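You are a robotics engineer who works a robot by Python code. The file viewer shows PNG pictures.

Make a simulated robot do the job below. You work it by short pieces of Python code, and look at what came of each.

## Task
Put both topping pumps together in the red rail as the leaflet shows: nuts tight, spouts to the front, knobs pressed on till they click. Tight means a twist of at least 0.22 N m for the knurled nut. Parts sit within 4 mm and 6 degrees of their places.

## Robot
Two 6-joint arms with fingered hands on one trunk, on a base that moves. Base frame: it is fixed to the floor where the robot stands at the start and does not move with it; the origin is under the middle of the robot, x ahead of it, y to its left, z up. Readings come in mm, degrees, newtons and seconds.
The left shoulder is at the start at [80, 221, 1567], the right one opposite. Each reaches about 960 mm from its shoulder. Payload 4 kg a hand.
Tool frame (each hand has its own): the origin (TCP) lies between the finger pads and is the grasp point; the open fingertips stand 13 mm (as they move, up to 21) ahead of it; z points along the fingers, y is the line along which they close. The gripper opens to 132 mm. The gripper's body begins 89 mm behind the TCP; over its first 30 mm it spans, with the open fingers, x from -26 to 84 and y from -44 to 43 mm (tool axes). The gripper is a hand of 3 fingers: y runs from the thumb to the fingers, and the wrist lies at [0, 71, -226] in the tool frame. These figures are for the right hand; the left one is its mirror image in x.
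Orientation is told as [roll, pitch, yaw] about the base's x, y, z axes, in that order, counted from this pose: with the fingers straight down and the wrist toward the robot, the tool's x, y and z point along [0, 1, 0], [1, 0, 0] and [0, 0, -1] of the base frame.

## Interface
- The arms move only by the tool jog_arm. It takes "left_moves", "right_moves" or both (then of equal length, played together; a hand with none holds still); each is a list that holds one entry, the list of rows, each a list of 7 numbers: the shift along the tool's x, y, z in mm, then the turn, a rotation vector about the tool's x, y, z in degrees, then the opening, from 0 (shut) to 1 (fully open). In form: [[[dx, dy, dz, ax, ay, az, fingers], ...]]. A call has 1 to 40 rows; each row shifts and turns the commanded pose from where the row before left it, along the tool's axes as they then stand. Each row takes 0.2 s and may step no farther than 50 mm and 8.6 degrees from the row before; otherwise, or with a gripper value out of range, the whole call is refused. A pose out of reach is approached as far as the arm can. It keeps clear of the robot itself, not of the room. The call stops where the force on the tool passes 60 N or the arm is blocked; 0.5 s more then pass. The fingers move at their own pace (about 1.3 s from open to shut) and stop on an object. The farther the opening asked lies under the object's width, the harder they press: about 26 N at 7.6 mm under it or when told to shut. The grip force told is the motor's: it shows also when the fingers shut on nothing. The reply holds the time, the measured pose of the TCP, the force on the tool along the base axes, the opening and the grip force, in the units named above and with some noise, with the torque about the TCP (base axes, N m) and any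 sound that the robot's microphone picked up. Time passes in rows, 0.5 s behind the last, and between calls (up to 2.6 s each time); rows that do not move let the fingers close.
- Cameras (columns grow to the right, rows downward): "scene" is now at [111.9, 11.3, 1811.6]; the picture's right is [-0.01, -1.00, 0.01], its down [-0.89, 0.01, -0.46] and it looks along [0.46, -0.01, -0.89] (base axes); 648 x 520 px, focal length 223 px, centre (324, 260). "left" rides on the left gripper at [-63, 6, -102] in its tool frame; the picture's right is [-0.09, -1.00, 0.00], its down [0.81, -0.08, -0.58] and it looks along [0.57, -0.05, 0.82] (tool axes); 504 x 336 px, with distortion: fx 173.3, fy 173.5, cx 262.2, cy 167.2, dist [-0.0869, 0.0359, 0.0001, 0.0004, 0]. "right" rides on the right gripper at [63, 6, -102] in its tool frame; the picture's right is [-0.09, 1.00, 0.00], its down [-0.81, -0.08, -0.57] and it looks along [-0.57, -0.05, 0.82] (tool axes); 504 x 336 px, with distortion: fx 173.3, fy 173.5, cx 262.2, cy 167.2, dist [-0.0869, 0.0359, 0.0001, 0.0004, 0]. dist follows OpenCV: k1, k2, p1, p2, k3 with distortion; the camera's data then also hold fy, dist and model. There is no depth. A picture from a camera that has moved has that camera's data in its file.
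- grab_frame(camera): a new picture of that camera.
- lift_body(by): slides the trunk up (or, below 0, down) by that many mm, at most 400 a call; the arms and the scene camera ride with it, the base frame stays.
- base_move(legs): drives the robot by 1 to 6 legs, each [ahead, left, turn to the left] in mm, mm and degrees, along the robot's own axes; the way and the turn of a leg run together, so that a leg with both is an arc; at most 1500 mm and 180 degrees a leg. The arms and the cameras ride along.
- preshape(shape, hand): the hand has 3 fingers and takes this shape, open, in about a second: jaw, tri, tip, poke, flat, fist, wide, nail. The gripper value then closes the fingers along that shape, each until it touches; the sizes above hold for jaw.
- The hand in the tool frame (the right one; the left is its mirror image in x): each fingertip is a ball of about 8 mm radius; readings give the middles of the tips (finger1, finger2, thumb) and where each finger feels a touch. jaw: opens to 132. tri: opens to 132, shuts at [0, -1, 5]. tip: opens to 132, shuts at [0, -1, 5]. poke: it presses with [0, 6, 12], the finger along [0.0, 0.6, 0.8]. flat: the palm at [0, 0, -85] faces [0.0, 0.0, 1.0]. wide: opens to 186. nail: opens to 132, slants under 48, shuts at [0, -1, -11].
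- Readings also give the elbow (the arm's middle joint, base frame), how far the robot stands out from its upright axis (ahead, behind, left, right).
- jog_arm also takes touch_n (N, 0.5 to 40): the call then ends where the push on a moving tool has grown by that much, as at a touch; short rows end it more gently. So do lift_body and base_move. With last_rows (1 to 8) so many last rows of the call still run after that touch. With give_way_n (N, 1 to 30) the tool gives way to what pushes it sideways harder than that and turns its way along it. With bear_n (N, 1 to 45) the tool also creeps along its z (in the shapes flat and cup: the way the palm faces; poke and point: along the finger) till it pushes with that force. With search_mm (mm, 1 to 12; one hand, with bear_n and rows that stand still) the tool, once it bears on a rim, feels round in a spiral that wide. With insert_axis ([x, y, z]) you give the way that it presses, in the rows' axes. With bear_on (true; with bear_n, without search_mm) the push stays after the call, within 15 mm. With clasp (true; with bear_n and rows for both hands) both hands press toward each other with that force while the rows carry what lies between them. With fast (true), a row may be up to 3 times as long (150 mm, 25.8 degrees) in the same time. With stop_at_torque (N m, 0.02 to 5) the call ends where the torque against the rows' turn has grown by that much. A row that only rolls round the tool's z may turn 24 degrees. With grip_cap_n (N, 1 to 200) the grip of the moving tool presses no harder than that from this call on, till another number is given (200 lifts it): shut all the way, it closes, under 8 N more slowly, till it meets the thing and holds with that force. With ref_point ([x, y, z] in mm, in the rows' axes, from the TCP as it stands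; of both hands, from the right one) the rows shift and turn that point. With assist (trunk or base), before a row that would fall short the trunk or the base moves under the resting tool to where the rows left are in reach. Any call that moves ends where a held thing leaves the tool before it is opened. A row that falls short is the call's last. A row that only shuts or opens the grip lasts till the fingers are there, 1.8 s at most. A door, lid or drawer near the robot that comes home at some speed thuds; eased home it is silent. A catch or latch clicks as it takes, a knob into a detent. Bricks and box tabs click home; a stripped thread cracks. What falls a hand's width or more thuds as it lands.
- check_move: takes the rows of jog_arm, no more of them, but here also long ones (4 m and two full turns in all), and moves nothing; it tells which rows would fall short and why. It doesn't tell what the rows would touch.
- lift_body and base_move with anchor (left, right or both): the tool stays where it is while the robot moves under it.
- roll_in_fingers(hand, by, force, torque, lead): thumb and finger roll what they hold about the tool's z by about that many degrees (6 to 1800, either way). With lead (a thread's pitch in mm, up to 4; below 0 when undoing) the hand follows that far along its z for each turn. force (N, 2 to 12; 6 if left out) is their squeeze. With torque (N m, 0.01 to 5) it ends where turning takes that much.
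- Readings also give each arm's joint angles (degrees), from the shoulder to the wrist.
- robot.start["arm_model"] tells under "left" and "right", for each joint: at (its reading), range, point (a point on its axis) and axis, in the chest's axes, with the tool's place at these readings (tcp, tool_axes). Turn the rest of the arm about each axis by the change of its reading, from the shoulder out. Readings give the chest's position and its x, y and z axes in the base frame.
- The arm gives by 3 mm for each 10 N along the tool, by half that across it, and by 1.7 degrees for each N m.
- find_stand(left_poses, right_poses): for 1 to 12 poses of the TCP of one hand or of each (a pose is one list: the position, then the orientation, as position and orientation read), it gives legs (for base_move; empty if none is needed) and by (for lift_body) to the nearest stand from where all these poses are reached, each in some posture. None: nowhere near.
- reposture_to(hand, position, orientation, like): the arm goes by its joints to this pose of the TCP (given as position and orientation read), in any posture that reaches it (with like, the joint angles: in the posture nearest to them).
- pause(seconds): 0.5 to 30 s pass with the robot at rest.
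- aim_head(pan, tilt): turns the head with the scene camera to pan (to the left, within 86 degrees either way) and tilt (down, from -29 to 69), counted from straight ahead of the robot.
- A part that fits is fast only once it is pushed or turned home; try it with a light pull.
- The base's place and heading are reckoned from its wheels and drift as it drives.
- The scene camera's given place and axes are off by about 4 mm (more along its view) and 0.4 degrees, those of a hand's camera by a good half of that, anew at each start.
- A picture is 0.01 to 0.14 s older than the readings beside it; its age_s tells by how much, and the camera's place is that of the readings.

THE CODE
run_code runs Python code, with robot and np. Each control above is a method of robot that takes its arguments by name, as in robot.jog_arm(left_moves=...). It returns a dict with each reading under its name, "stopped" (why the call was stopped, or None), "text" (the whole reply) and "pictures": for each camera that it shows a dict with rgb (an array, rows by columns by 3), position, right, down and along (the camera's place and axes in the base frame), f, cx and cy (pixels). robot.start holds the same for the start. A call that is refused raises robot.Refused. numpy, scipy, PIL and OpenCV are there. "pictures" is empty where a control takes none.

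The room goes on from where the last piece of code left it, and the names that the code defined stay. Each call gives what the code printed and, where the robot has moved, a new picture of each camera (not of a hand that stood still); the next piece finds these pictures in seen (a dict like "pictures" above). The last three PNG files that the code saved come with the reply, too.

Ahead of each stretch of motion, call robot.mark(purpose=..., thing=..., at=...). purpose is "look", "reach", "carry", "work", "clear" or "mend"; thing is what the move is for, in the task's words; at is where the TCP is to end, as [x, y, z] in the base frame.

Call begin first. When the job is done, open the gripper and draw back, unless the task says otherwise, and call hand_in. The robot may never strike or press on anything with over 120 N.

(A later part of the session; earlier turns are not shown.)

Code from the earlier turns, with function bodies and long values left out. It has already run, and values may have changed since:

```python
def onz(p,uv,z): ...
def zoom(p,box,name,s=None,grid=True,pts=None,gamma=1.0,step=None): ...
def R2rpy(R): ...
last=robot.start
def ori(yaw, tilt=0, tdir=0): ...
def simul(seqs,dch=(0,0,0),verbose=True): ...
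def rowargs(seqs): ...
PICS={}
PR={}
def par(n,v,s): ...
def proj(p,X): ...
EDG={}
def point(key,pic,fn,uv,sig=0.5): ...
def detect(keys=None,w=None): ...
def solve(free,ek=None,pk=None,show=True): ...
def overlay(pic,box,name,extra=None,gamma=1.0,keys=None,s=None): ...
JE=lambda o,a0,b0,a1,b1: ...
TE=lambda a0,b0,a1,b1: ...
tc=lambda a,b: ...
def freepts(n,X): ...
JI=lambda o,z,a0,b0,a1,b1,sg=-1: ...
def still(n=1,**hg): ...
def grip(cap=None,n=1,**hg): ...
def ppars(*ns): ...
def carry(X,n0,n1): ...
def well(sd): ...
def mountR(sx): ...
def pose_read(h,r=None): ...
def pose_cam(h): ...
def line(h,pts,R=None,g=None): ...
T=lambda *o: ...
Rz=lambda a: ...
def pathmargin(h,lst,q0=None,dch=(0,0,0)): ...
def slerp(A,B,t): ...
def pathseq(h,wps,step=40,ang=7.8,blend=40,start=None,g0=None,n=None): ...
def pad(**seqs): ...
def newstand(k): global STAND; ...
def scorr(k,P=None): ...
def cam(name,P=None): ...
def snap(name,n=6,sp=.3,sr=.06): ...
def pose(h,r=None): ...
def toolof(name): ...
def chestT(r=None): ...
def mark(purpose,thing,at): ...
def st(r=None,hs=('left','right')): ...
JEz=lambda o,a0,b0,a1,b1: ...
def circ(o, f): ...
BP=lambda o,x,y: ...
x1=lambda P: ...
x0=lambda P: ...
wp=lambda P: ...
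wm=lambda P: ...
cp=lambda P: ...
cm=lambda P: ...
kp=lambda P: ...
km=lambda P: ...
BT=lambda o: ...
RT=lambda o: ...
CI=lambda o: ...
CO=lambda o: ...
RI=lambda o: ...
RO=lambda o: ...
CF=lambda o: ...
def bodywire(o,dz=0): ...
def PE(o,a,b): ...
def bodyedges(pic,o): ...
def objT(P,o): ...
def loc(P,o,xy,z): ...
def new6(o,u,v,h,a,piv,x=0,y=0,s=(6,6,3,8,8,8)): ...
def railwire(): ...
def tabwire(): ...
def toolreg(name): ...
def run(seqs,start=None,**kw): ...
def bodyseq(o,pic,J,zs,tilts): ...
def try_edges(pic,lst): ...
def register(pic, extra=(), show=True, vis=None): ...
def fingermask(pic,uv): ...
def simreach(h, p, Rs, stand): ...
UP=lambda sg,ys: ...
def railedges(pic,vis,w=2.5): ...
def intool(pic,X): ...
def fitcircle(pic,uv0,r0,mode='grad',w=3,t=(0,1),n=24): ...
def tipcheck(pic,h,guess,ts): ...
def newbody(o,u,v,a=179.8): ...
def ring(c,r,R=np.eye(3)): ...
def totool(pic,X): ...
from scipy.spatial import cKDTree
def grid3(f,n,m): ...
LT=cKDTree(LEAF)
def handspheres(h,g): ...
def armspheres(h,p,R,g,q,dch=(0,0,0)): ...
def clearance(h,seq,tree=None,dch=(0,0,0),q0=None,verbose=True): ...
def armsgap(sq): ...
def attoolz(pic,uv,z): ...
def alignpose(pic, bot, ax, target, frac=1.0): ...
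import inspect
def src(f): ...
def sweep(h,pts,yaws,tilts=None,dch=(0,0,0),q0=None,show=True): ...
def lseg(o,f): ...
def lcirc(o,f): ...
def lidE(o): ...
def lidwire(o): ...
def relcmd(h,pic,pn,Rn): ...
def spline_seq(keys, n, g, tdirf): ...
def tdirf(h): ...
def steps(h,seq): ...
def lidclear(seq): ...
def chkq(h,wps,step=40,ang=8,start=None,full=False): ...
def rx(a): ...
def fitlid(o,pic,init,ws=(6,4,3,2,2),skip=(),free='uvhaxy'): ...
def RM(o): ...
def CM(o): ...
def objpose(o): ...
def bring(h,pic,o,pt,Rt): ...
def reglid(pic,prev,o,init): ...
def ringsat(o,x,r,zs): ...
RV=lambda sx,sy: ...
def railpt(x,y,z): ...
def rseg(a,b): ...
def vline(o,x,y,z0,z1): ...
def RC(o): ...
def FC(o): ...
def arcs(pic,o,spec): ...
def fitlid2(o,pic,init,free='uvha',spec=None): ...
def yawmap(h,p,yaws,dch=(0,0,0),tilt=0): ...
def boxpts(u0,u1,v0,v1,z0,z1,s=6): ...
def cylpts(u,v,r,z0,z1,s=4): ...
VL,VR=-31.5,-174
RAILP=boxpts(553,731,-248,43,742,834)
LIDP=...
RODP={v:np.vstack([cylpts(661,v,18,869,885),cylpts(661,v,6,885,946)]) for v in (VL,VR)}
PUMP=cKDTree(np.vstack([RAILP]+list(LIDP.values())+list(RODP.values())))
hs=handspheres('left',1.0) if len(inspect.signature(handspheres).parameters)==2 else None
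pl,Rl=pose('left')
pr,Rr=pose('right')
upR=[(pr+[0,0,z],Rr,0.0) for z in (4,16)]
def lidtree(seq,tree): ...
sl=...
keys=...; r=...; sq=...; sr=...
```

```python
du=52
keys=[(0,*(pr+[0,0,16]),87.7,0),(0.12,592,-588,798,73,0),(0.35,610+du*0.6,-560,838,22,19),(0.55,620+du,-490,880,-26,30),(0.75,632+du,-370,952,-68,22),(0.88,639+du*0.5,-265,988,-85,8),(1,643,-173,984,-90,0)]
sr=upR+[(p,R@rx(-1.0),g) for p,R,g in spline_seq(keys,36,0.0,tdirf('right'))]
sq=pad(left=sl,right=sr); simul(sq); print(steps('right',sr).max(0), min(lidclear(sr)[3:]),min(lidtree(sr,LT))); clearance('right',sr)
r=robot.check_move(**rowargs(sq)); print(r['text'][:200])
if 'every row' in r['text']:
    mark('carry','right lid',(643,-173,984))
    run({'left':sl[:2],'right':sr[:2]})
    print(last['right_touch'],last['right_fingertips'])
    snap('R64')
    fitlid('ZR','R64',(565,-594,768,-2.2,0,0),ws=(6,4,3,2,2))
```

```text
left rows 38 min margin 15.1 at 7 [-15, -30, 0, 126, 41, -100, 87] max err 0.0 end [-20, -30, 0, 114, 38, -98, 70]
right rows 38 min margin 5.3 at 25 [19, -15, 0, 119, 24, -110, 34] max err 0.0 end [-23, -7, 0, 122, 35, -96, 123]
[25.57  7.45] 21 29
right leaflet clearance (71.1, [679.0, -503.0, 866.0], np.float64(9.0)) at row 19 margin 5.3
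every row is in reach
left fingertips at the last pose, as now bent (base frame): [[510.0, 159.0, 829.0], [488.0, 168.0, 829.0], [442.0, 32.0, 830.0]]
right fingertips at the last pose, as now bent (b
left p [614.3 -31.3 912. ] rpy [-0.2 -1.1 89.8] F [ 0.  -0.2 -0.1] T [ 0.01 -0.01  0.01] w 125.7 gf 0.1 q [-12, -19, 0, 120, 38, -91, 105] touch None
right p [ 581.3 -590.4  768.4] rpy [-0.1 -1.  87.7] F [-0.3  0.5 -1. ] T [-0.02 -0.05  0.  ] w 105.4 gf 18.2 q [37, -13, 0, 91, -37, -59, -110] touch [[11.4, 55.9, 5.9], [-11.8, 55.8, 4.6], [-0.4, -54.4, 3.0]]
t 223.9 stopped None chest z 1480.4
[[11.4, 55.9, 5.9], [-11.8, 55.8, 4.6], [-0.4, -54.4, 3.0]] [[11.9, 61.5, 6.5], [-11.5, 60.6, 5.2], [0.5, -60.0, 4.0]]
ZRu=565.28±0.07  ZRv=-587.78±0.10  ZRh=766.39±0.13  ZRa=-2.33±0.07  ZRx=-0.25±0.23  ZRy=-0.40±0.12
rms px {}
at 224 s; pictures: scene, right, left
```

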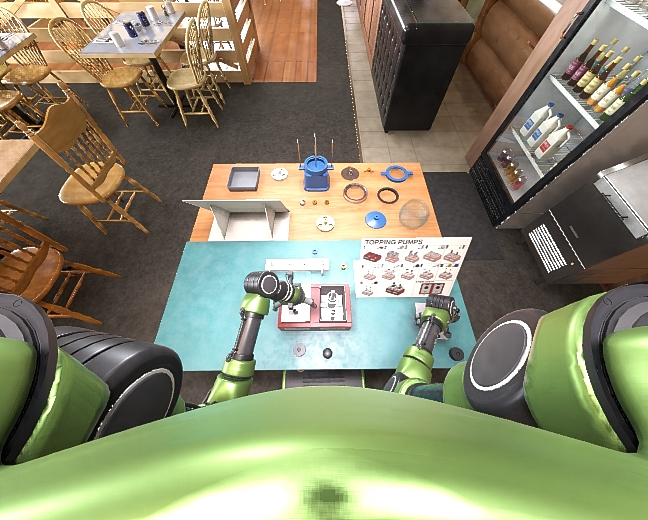

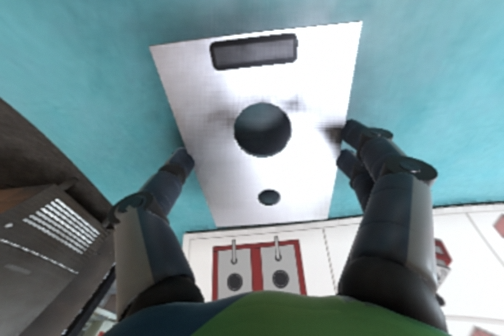

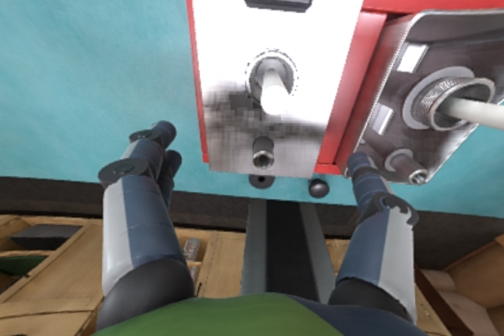

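```python
snap('L64')
sq=pad(left=sl[2:],right=sr[2:])
print(steps('right',sr[2:]).max(0))
run(sq)
print(last['right_touch'])
snap('L65');snap('R65');snap('S65')
zoom(PICS['R65'],(50,0,400,260),'a.png');zoom(PICS['L65'],(170,40,360,200),'b.png')
```

```text
[25.57  7.45]
left p [477.9 -40.  833.1] rpy [ 0.2  0.3 50. ] F [0.1 0.6 0.7] T [0. 0. 0.] w 73.6 gf 0.1 q [-24, -31, 0, 114, 38, -95, 73] touch None
right p [ 645.7 -176.1  983.2] rpy [ -0.4  -0.9 -89.9] F [ 1.2 -0.4 -2.3] T [ 0.02 -0.01  0.  ] w 104.3 gf 18.4 q [-22, -9, 0, 124, 36, -96, 122] touch [[12.4, 55.1, 5.8], [-12.9, 54.9, 5.6], [-0.1, -54.5, 2.9]]
t 232.3 stopped None chest z 1480.4
[[12.4, 55.1, 5.8], [-12.9, 54.9, 5.6], [-0.1, -54.5, 2.9]]
at 232 s; pictures: scene, right, left, a.png, b.png
```

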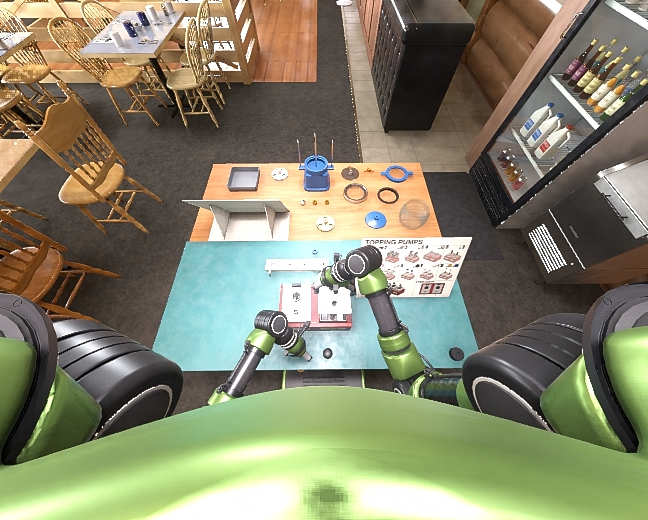

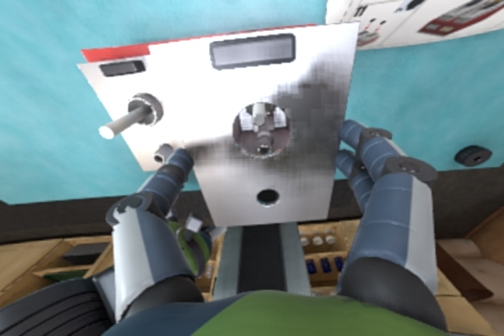

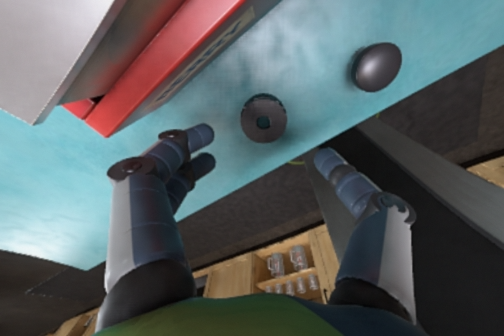

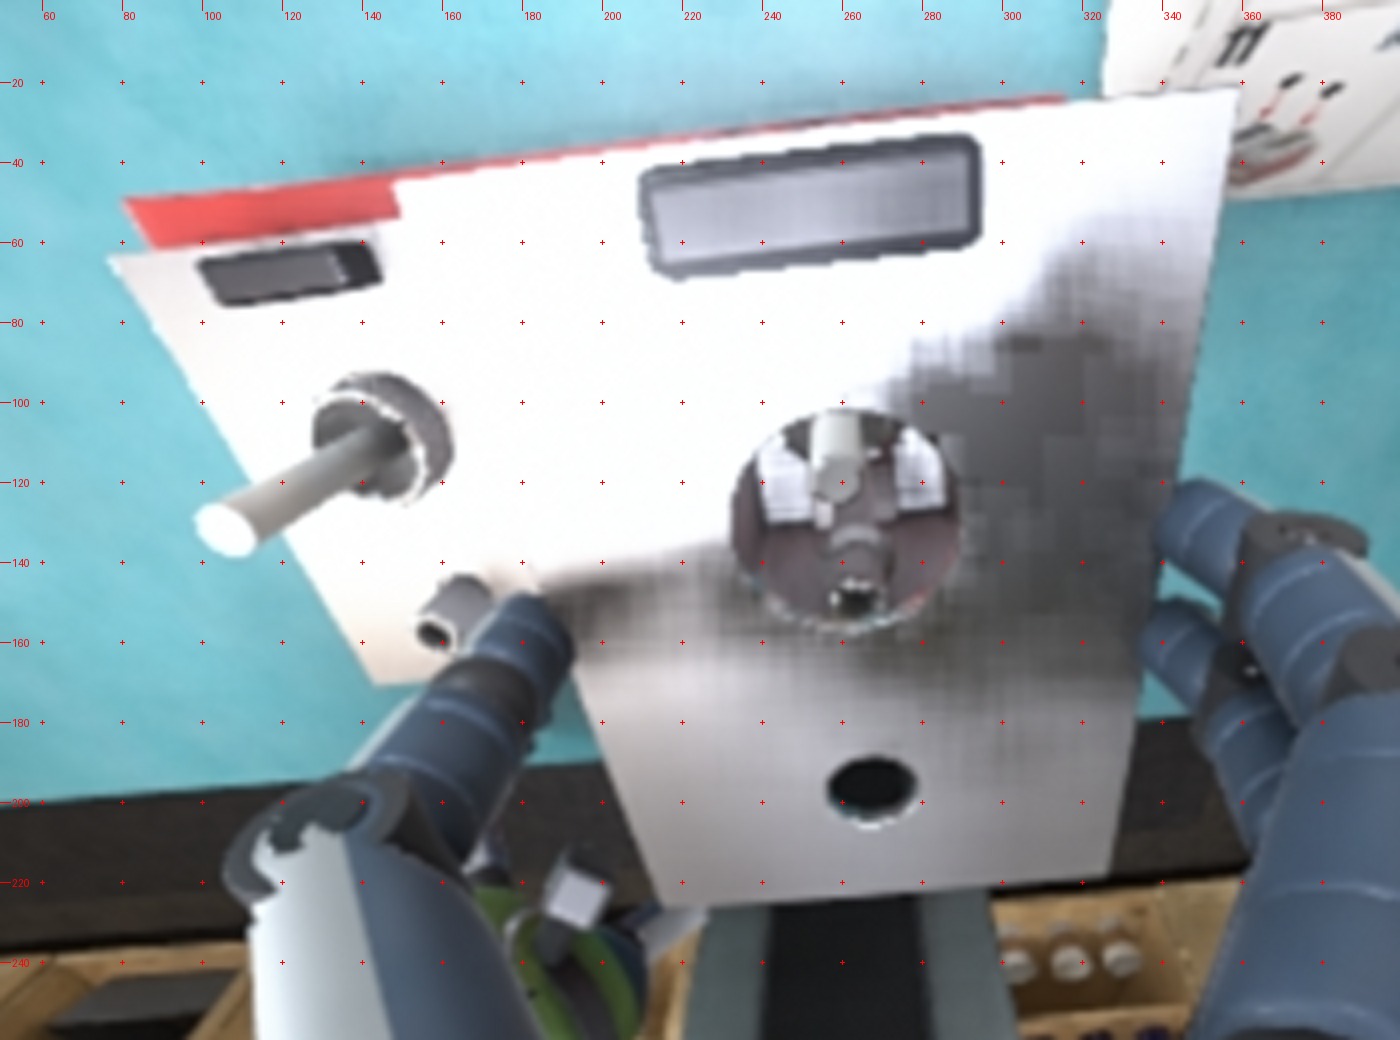

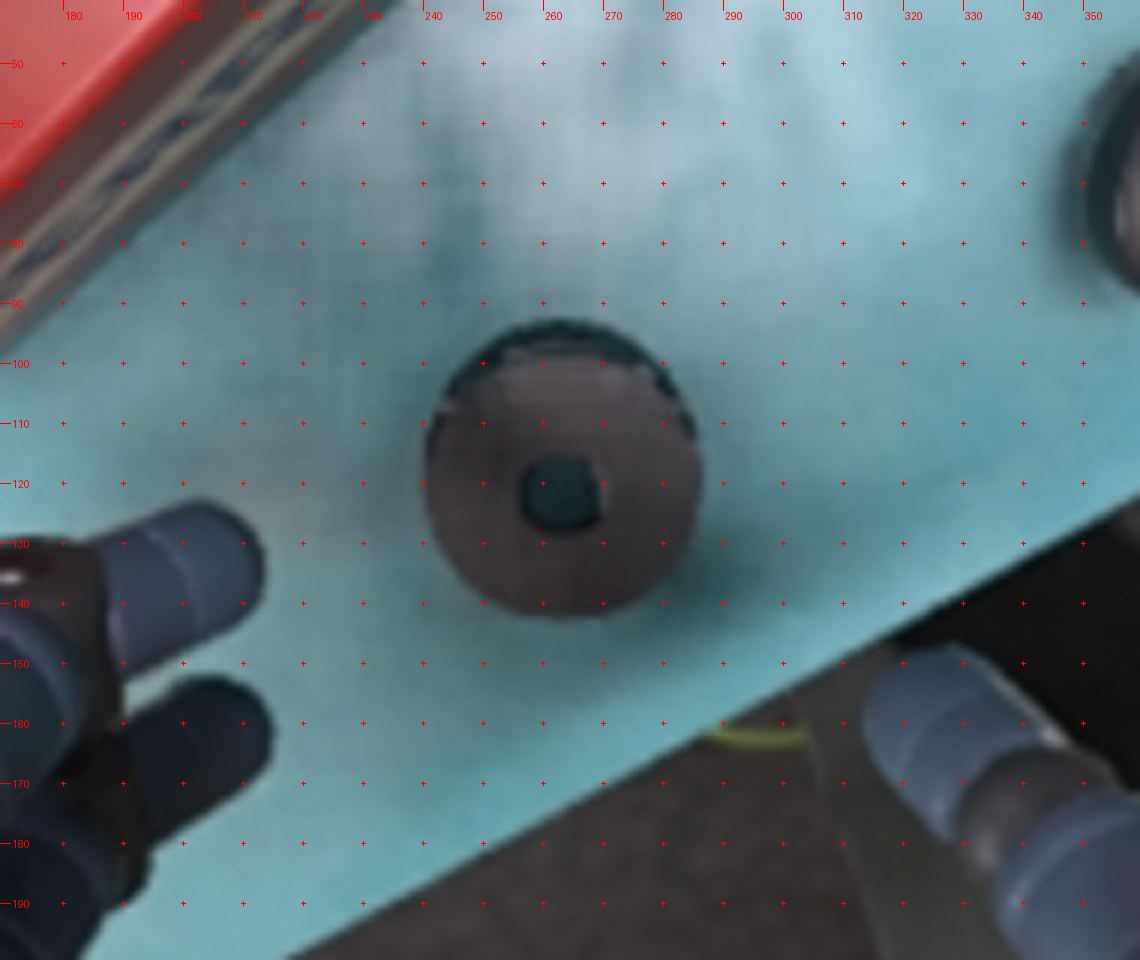

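```python
zoom(PICS['L65'],(0,0,200,150),'c.png')
for k in ppars('L64'): par(k,0,1.5 if '_t' in k else 0.15)
ka=railedges('L64',[(0,.52,.6,4),(3,.1,.9,8)],4)
ex=list(railwire())+[RM('BR')(PR,np.linspace(0,1,30)),CM('BR')(PR,np.linspace(0,1,30))]+lidwire('OL')
overlay('L64',(170,0,504,210),'a.png',extra=ex,keys=[])
```

```text
at 232 s; pictures: c.png, a.png
```

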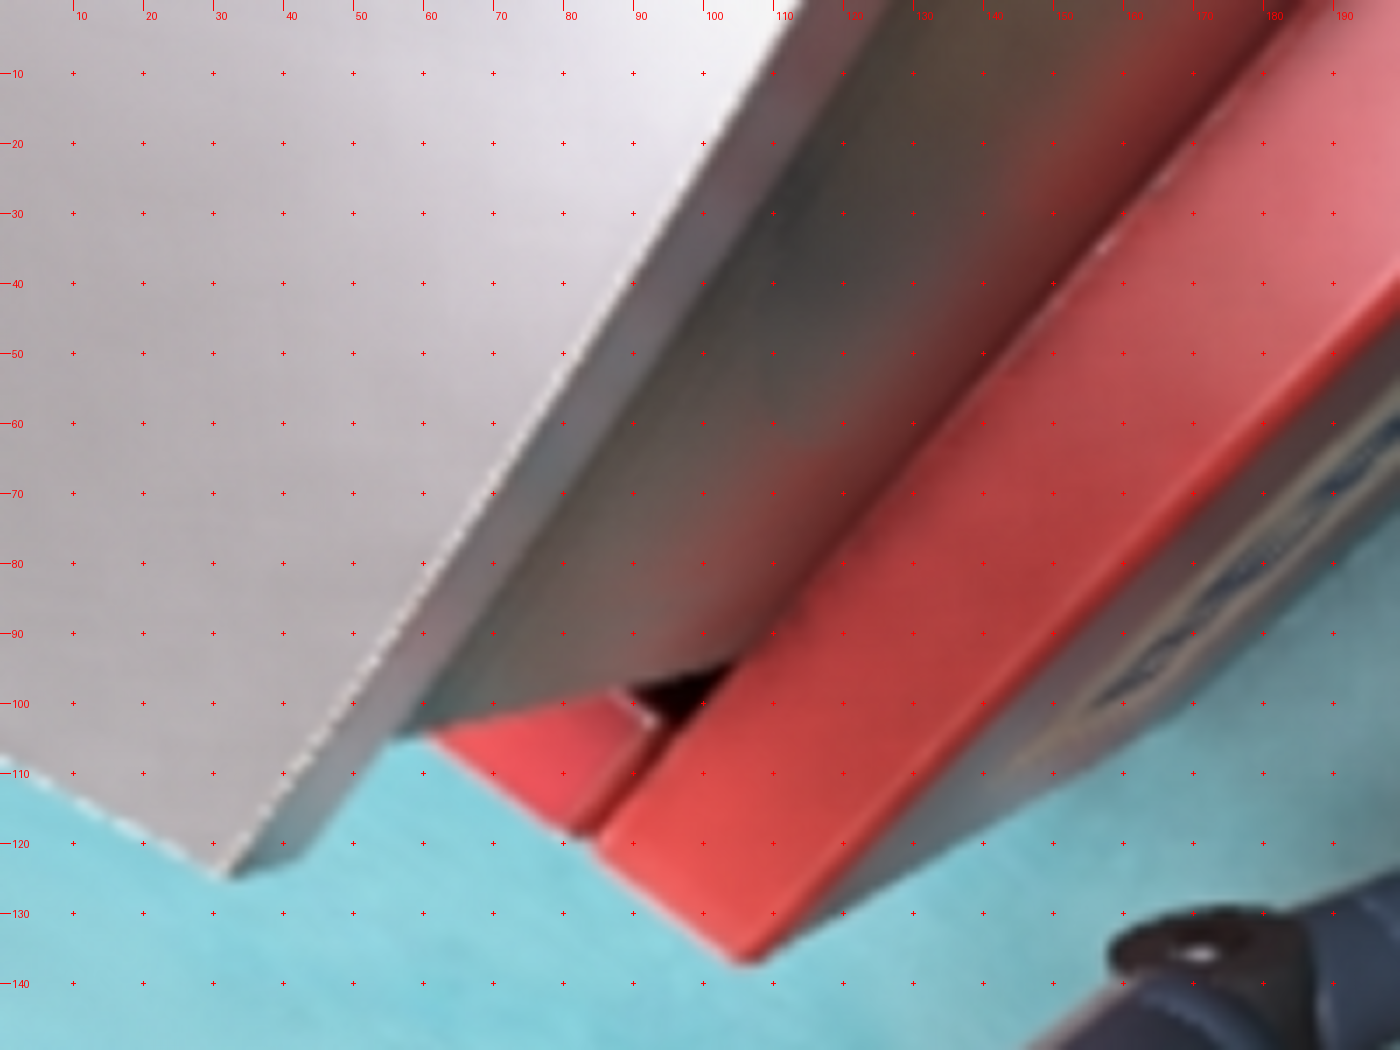

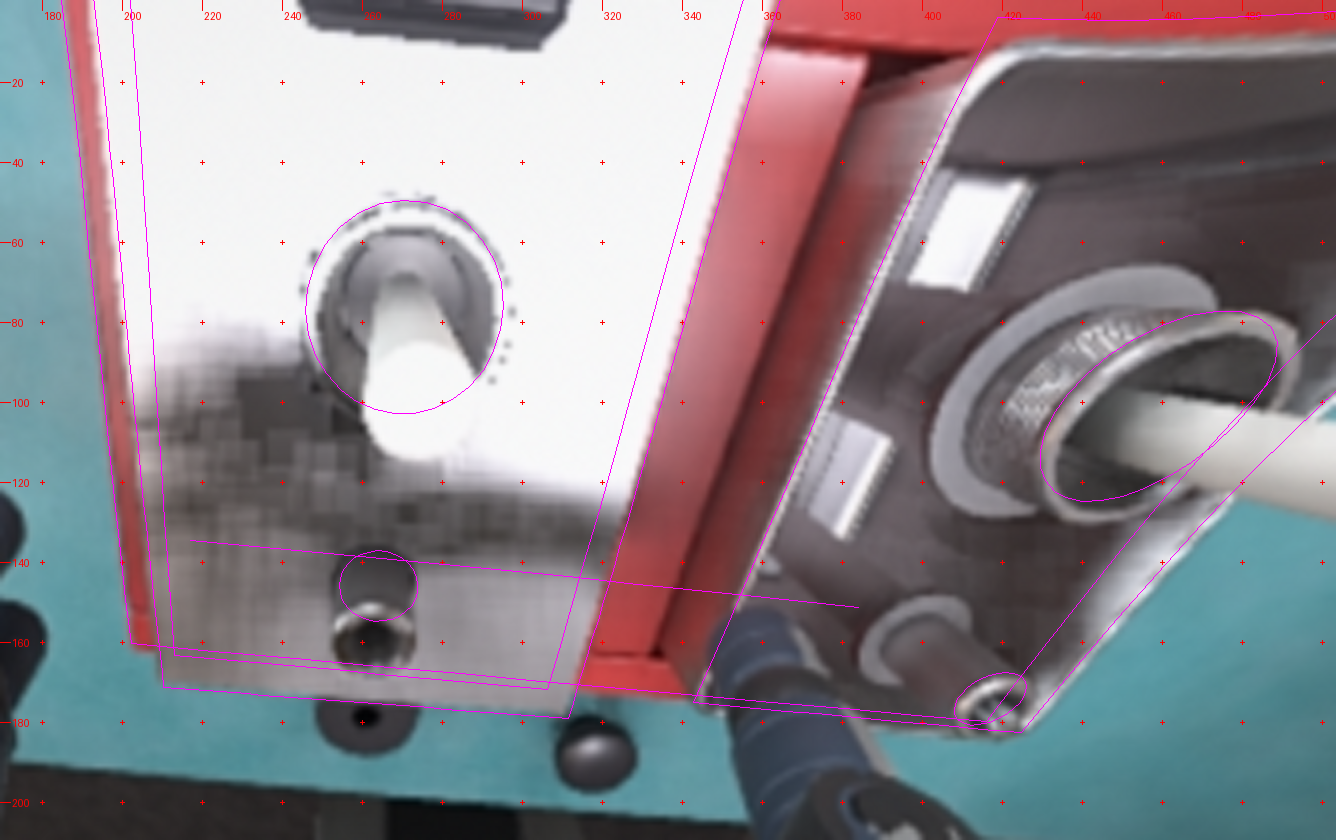

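```python
print({k:round(PR[k],2) for k in ('JRu','JRv','JRa','JRz','BRu','BRv','BRh','BRa')})
k1=railedges('R48',[(0,.6,.98,8),(1,.05,.7,10),(2,.7,.98,8),(8,.15,.85,8),(10,.15,.6,8),(11,.08,.92,12),(9,.72,.92,5),(9,.33,.45,3)],2.5)
k1+=try_edges('R48',[(RM('BR'),0,.92,12,'ridge',2),(CM('BR'),0,.95,20,'ridge',2)])
for w in (3,2,2): detect(k1,w=w); solve(ppars('R48')+['JRu','JRv','JRa','BRu','BRv','BRa'],k1,[],show=(w==2))
overlay('R48',(170,10,380,200),'a.png',keys=k1)
print({k:round(PR[k],2) for k in ppars('R48')})
k2=railedges('L64',[(0,.4,.55,5),(3,.1,.7,8),(9,.12,.85,12),(10,.12,.6,8),(11,.55,.9,6)],4)+try_edges('L64',[(RM('BR'),0,.92,12,'ridge',3),(CM('BR'),0,.95,20,'ridge',3)])
PR['L64_t0']=2.5
for w in (6,4,3,2): detect(k2,w=w); solve(ppars('L64'),k2,[],show=(w==2))
print({k:round(PR[k],2) for k in ppars('L64')})
overlay('L64',(170,0,504,210),'b.png',keys=k2)
```

```text
{'JRu': 640.89, 'JRv': -174.58, 'JRa': -0.32, 'JRz': 863.0, 'BRu': 658.95, 'BRv': -172.29, 'BRh': 872.88, 'BRa': 180.96}
JRu=640.08±0.24  JRv=-173.59±0.19  JRa=-0.43±0.17  BRu=658.52±0.22  BRv=-172.24±0.24  BRa=180.90±0.27
rms px {'R48_7x': 0.7, 'R48_11x': 0.75, 'R48_14x': 0.78}
JRu=640.08±0.24  JRv=-173.59±0.19  JRa=-0.42±0.17  BRu=658.50±0.22  BRv=-172.20±0.25  BRa=180.92±0.27
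rms px {'R48_7x': 0.68, 'R48_11x': 0.74, 'R48_14x': 0.78}
{'R48_t0': 1.23, 'R48_t1': -0.23, 'R48_t2': -0.0, 'R48_r0': -0.07, 'R48_r1': -0.19, 'R48_r2': -0.07}

rms px {'L64_2x': 0.61, 'L64_7x': 0.64, 'L64_8x': 0.84}
{'L64_t0': 1.98, 'L64_t1': 2.1, 'L64_t2': -1.35, 'L64_r0': 0.12, 'L64_r1': 0.27, 'L64_r2': 0.14}
at 232 s; pictures: a.png, b.png
```

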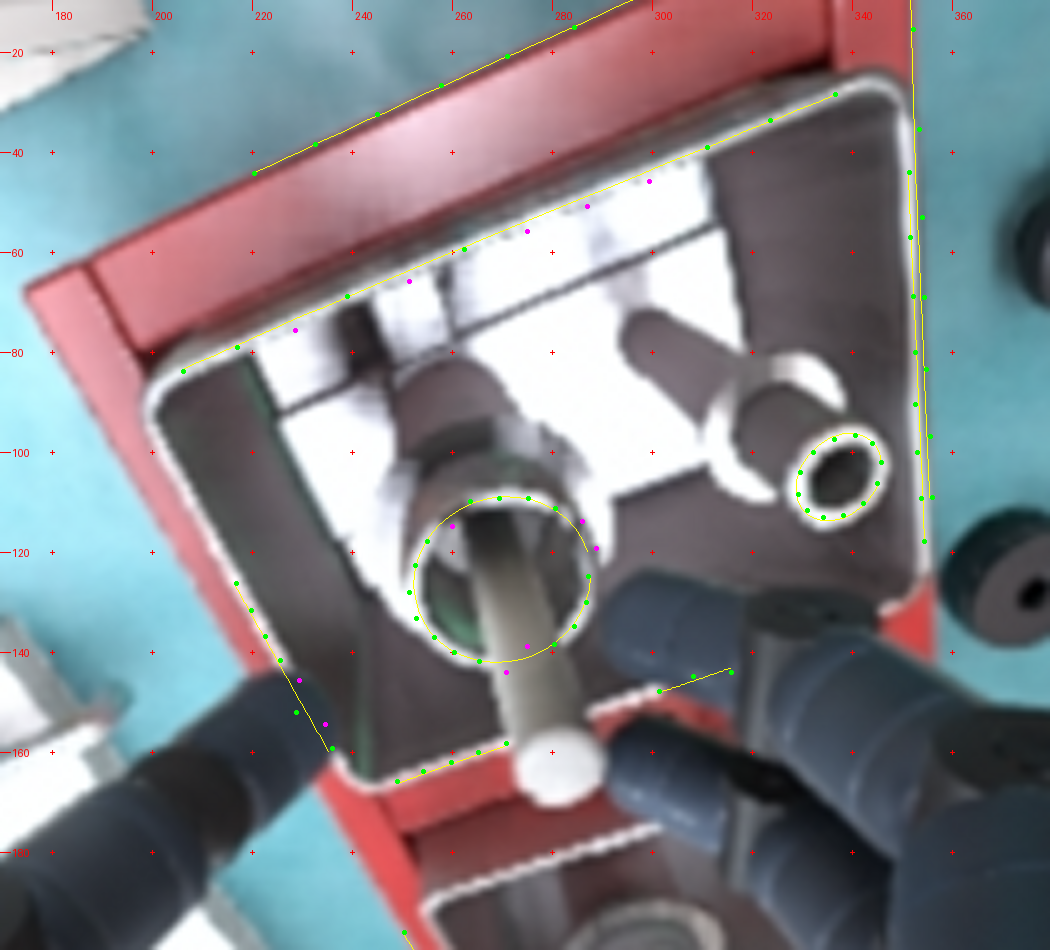

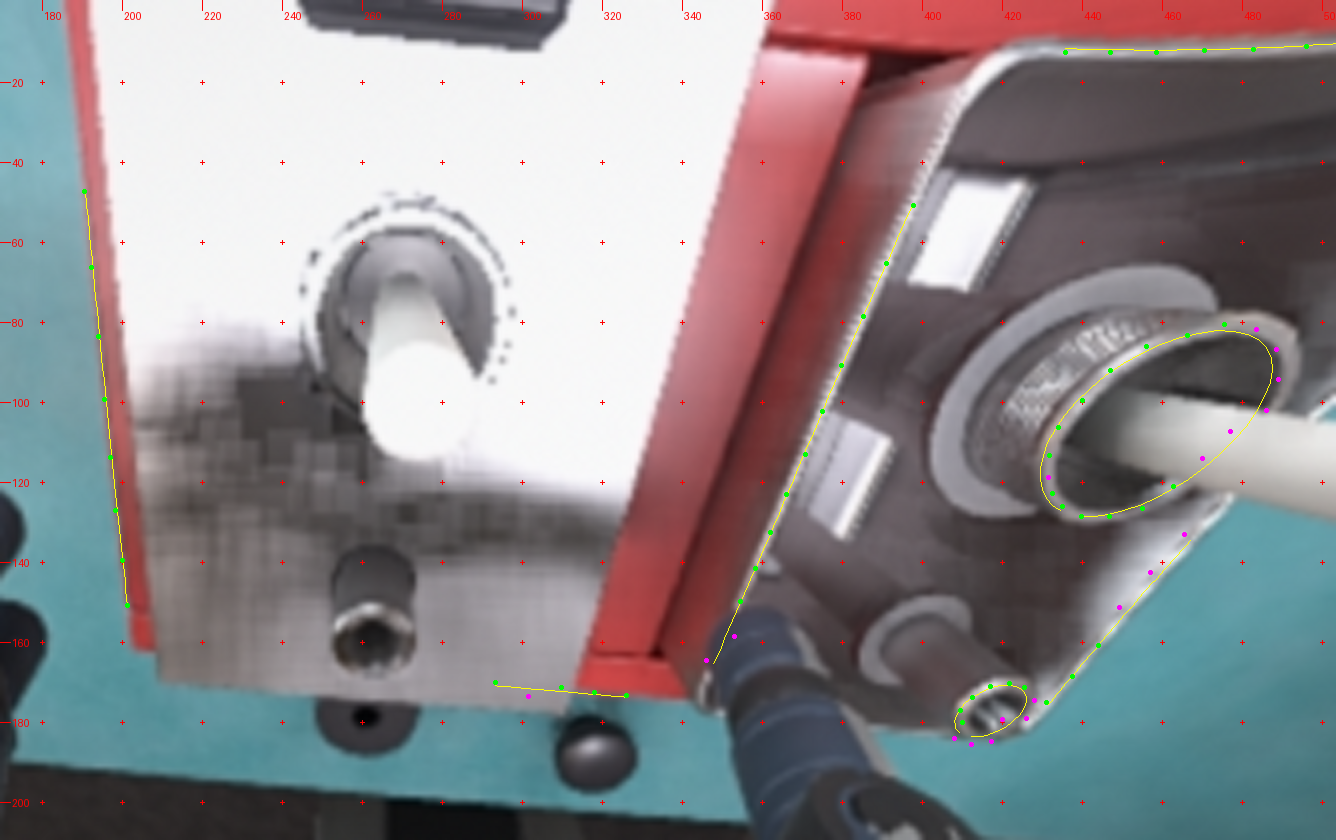

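```python
for k in ppars('R65'): par(k,0,1.5 if '_t' in k else 0.12)
ka=railedges('R65',[(2,.03,.97,16),(3,.9,.99,4)],4)
print([proj(cam('R65'),EDG[k]['fn'](PR,EDG[k]['t'][[0,-1]])).round().tolist() for k in ka])
overlay('R65',(50,0,400,260),'a.png',extra=list(railwire())+[RM('BR')(PR,np.linspace(0,1,30)),CM('BL')(PR,np.linspace(0,1,30)),RM('BL')(PR,np.linspace(0,1,30))],keys=[])
```

```text
[[[308.0, 23.0], [85.0, 47.0]], [[89.0, 66.0], [79.0, 50.0]]]
at 232 s; pictures: a.png
```

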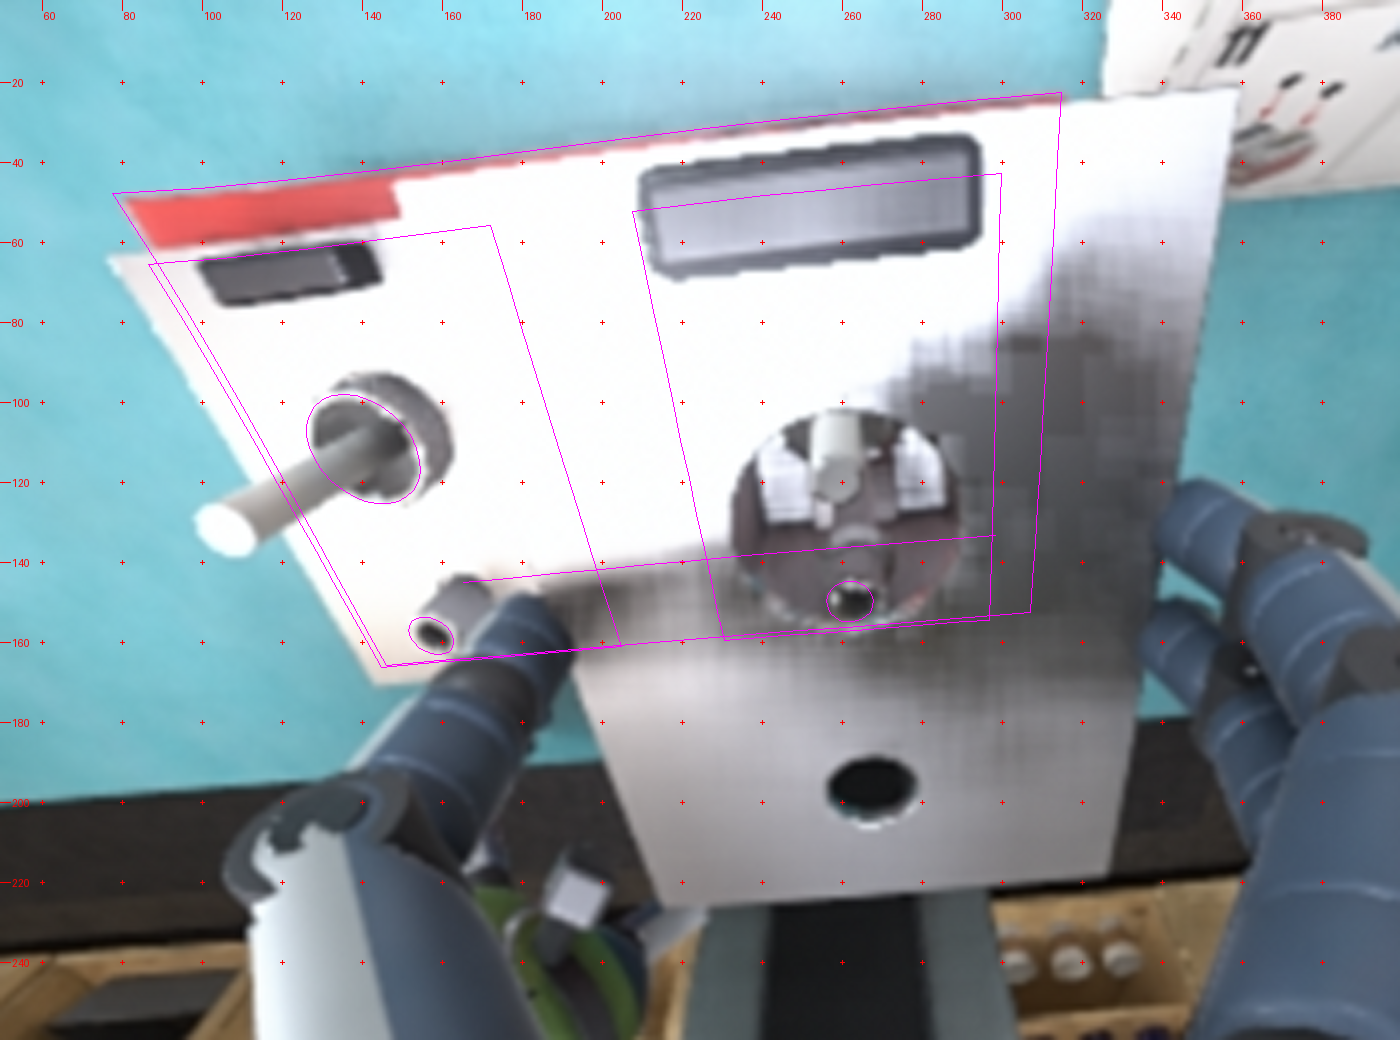

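```python
ka=railedges('R65',[(2,.03,.97,16,'teal'),(3,.93,.99,4,'teal')],4)+try_edges('R65',[(RM('BR'),0,.92,12,'ridge',2)])
point('R65_c','R65',lambda P:railpt(P['rD'],-P['rW'],P['rz'])[None],(315.6,23.3),0.7)
for w in (4,3,2): detect(ka,w=w); solve(ppars('R65'),ka,['R65_c'],show=(w==2))
print({k:round(PR[k],2) for k in ppars('R65')})
new6('ER',662,-178,981,180,0,0,-2,s=(15,15,10,10,10,10))
E=lidE('ER')
print([proj(cam('R65'),E[i](PR,np.array([0.,1]))).round().tolist() for i in range(4)])
```

```text
rms px {'R65_4x': 0.74, 'R65_c': 1.0}
{'R65_t0': 0.44, 'R65_t1': 1.64, 'R65_t2': -0.78, 'R65_r0': 0.02, 'R65_r1': -0.18, 'R65_r2': 0.1}
[[[153.0, 46.0], [365.0, 21.0]], [[365.0, 21.0], [330.0, 221.0]], [[330.0, 221.0], [218.0, 229.0]], [[218.0, 229.0], [153.0, 46.0]]]
at 232 s; pictures: none, as the robot has not moved
```

```python
PR['ERv']=-175;PR['ERh']=980
def lidspec(o,left_ok=False):
    E=lidE(o)
    s=[(E[0],.03,.25,4,'up',3),(E[0],.75,.97,4,'grad',3),(E[1],.03,.28,5,'grad',3),(E[1],.68,.97,5,'grad',3),(E[2],.05,.95,8,'grad',3),(E[3],.03,.36,6,'grad',3),(E[3],.965,.995,2,'grad',3),(E[4],0.25,.8,10,'grad',3),(E[5],0.2,.8,7,'grad',3)]
    s[0]=(E[0],.03,.25,4,'grad',2)
    return s
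kk=try_edges('R65',lidspec('ER'))
for w in (6,4,3,1.5,1.5): detect(kk,w=w); solve(['ER'+c for c in 'uvhaxy'],kk,[],show=(w==1.5))
overlay('R65',(50,0,400,260),'a.png',extra=lidwire('ER'),keys=ka+kk)
print('rod top',onz(cam('R65'),(258.5,119),945))
C=cam('L65'); print(fitcircle('L65',(263.2,121.3),23,t=(0.9,1.6)), fitcircle('L65',(262.8,122),6.5))
for z in (758,760,762,764,766): print(z,onz(C,(263,121.8),z),np.linalg.norm(onz(C,(240,120),z)-onz(C,(286.6,122),z)))
print(T(('L65',(262.8,121.8)),('L64',(261.2,178.3))),T(('L65',(262.8,121.8)),('S63',(298.5,349))))
```

```text
ERu=662.54±0.07  ERv=-175.25±0.11  ERh=979.90±0.16  ERa=179.80±0.07  ERx=-0.47±0.25  ERy=-1.01±0.14
rms px {'R65_6x': 0.53, 'R65_11x': 0.52}
ERu=662.53±0.07  ERv=-175.24±0.11  ERh=979.88±0.16  ERa=179.80±0.07  ERx=-0.44±0.26  ERy=-1.02±0.14
rms px {'R65_11x': 0.59}
rod top [ 658.89 -172.99  945.  ]
(array([263.32, 119.41]), np.float64(23.572353708697225)) (array([262.77, 122.11]), np.float64(6.938549811177995))
758 [476.01 -38.65 758.  ] 49.934673713921995
760 [476.61 -39.06 760.  ] 49.377471718898605
762 [477.22 -39.47 762.  ] 48.82026972387524
764 [477.83 -39.88 764.  ] 48.263067728851915
766 [478.44 -40.29 766.  ] 47.70586573382851
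(array([474.25, -37.  , 752.46]), [0.360964264103917, 0.3609642641038688]) (array([478.06, -38.51, 763.56]), [1.125850449792693, 1.1258504497926598])
at 232 s; pictures: a.png
```

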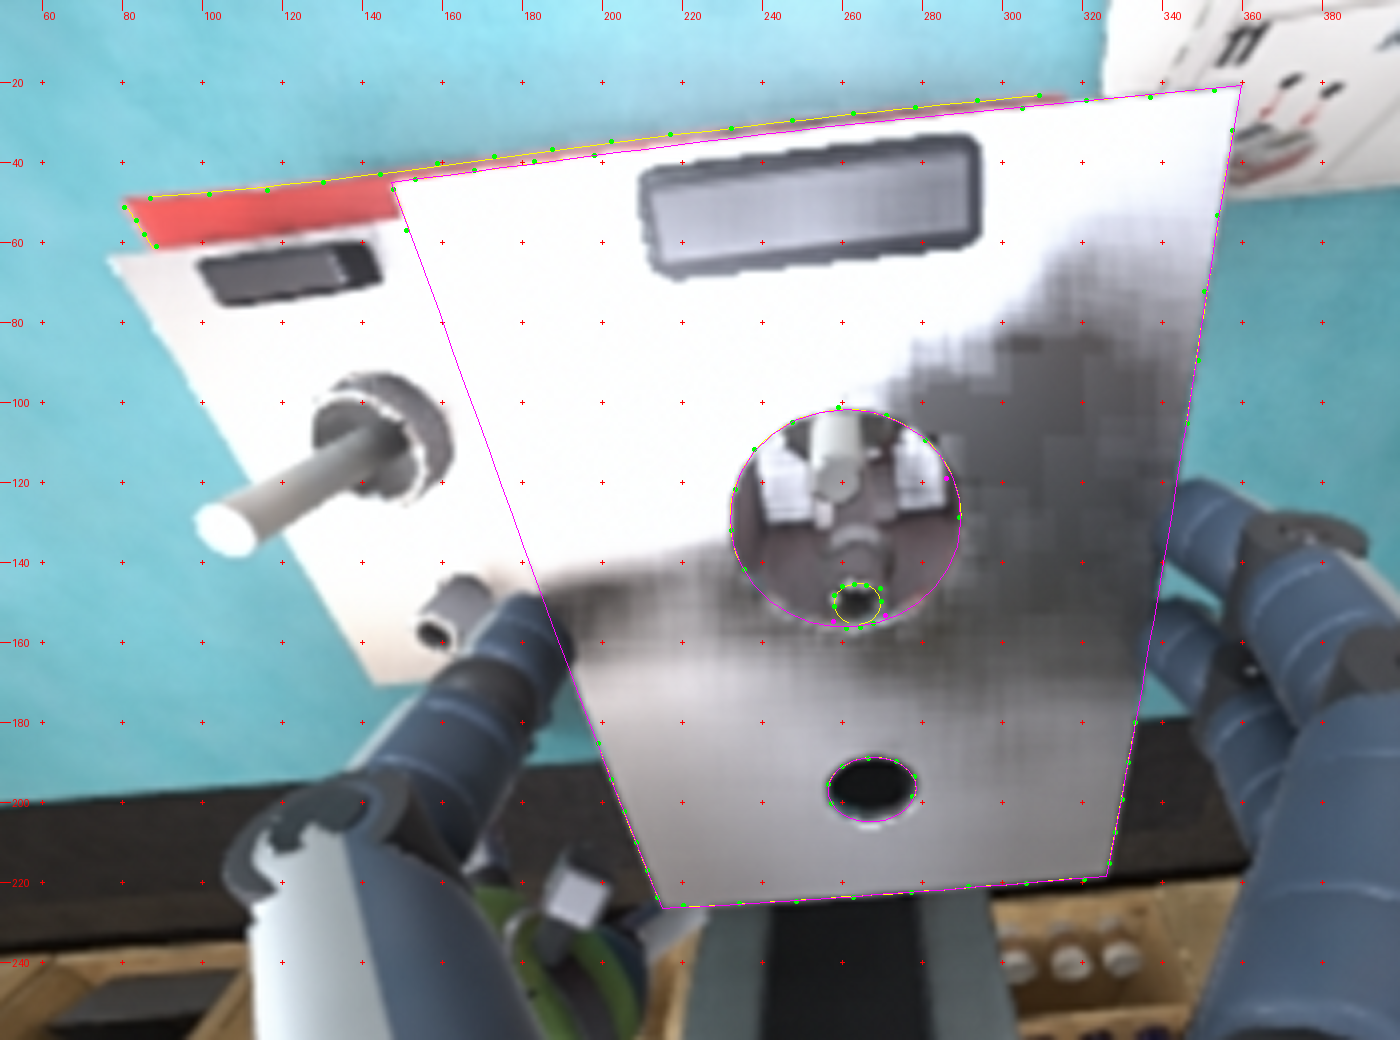

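```python
for i,(pic) in enumerate(('L44','R48','L60')):
    uv=proj(cam(pic),np.array([[477,-39,755.]]))[0]; 
    zoom(PICS[pic],(int(uv[0]-30),int(uv[1]-30),int(uv[0]+30),int(uv[1]+30)),'abc'[i]+'.png',gamma=0.6,s=12)
```

```text
at 232 s; pictures: a.png, b.png, c.png
```

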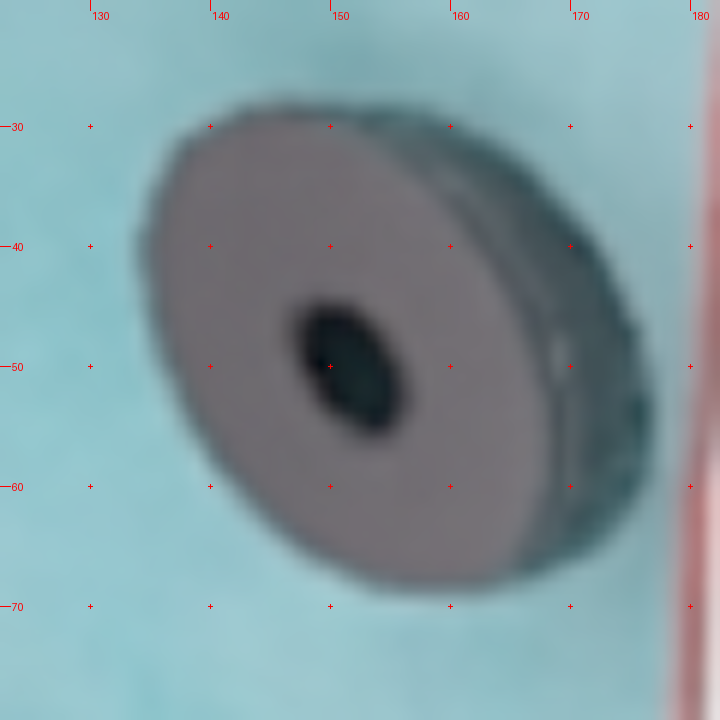

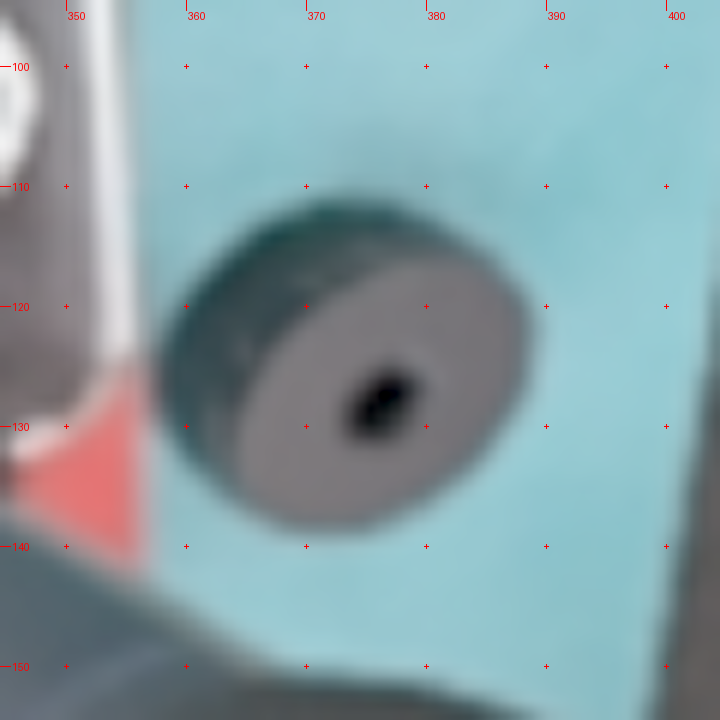

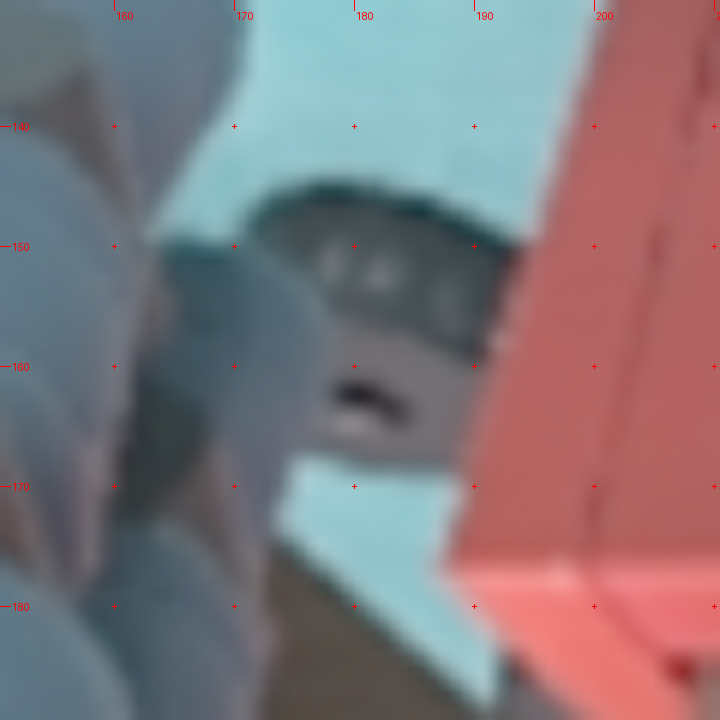

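```python
X,e=T(('L65',(262.8,122.0)),('L44',(151.6,49.8)),('R48',(376.5,128)),('L60',(180.5,163.7))); print(X,e)
for i,(pic) in enumerate(('L44','L65')):
    uv=proj(cam(pic),np.array([[477,-39,755.]]))[0]; 
    overlay(pic,(int(uv[0]-30),int(uv[1]-30),int(uv[0]+30),int(uv[1]+30)),'abc'[i]+'.png',gamma=0.6,s=14,keys=[],extra=[ring(X,24.3),ring(np.r_[X[:2],741.4],24.3),ring(X,6.8)])
```

```text
[477.78 -38.26 761.7 ] [1.1048345184615185, 1.2085292572379507, 0.7617955871117487, 0.9625496878746902]
at 232 s; pictures: a.png, b.png
```

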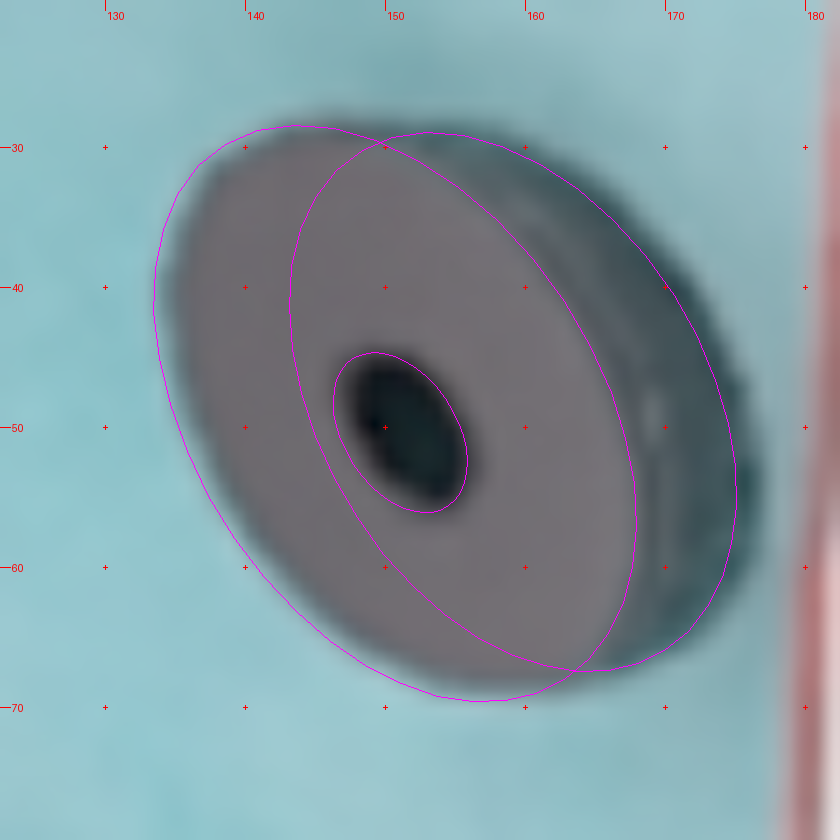

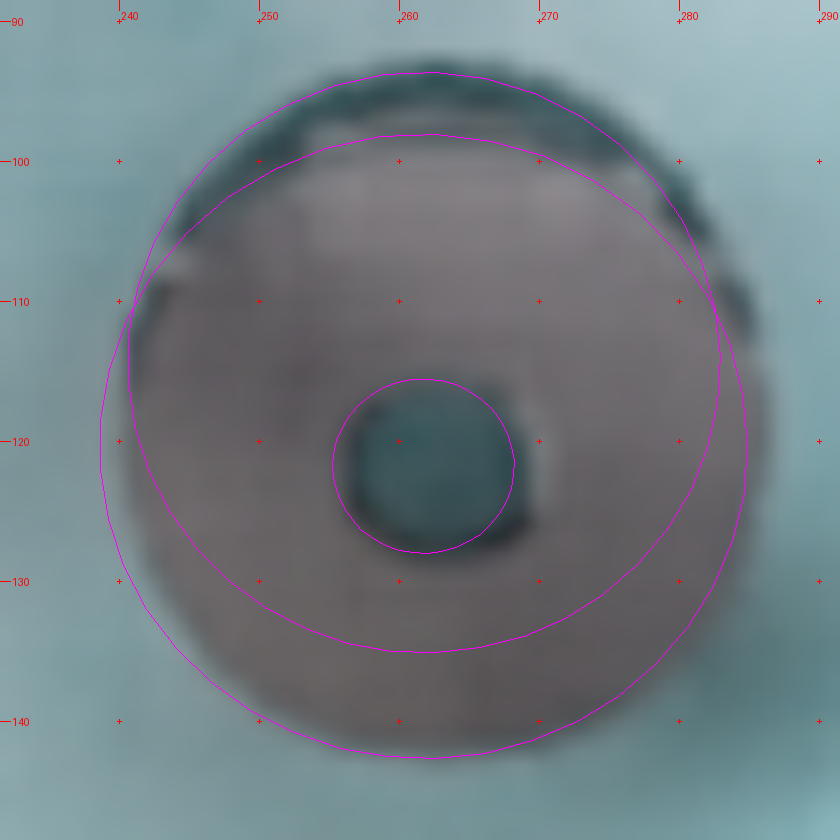

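```python
pR,RR=bring('right','R65','ER',(659.0,-172.8,901),Rz(180.3))
nA=onz(cam('L65'),(263.0,121.8),762)
pL,RL=relcmd('left','L65',np.r_[nA[:2],759.5]-ori(50)[:,1]*0.3,ori(50)@rx(-0.8))
print(pR,R2rpy(RR),pL,R2rpy(RL))
pr,Rr=pose('right')
sr=[(np.r_[(pr[:2]+pR[:2])/2,pr[2]-6],slerp(Rr,RR,.5),0.0),(np.r_[pR[:2],pr[2]-16],RR,0.0)]+[(np.r_[pR[:2],z],RR,0.0) for z in np.linspace(pr[2]-16,pR[2],7)[1:]]
sl=line('left',[(np.r_[pL[:2],785],16),(pL,6)],RL,0.52)['left']
sq=pad(left=sl,right=sr); simul(sq); print(armsgap(sq)); clearance('left',sl,PUMP)
mark('carry','right lid',pR)
run(sq,touch_n=3)
snap('L66');snap('R66')
zoom(PICS['R66'],(60,0,400,260),'a.png');zoom(PICS['L66'],(170,60,360,220),'b.png')
```

```text
[ 642.04 -173.89  904.05] [  0.65  -1.29 -89.4 ] [477.03 -39.7  759.5 ] [ 0.  -0.8 50. ]
left rows 9 min margin 20.0 at 0 [-21, -30, 0, 112, 37, -95, 70] max err 0.0 end [-22, -27, 0, 99, 37, -87, 65]
right rows 9 min margin 19.5 at 0 [-23, -8, 0, 122, 35, -95, 122] max err 0.0 end [-23, -10, 0, 112, 35, -85, 115]
106.7
left leaflet clearance (14.8, [526.0, 0.0, 821.0], np.float64(12.0)) at row 5 margin 20.0
left p [476.8 -38.4 759.3] rpy [-0.2 -0.9 50.1] F [-0.9  0.8  0.5] T [-0.01 -0.02 -0.04] w 68.5 gf 0.1 q [-25, -28, 0, 100, 38, -84, 66] touch None
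right p [ 642.2 -173.1  903.7] rpy [  0.6  -1.3 -89.4] F [ 0.7  0.5 -1.3] T [0.05 0.02 0.01] w 104.3 gf 18.2 q [-23, -12, 0, 114, 35, -84, 114] touch [[11.6, 55.0, 5.7], [-11.9, 55.2, 6.0], [-0.8, -55.3, 3.2]]
t 236.5 stopped None chest z 1480.4
at 237 s; pictures: scene, right, left, a.png, b.png
```

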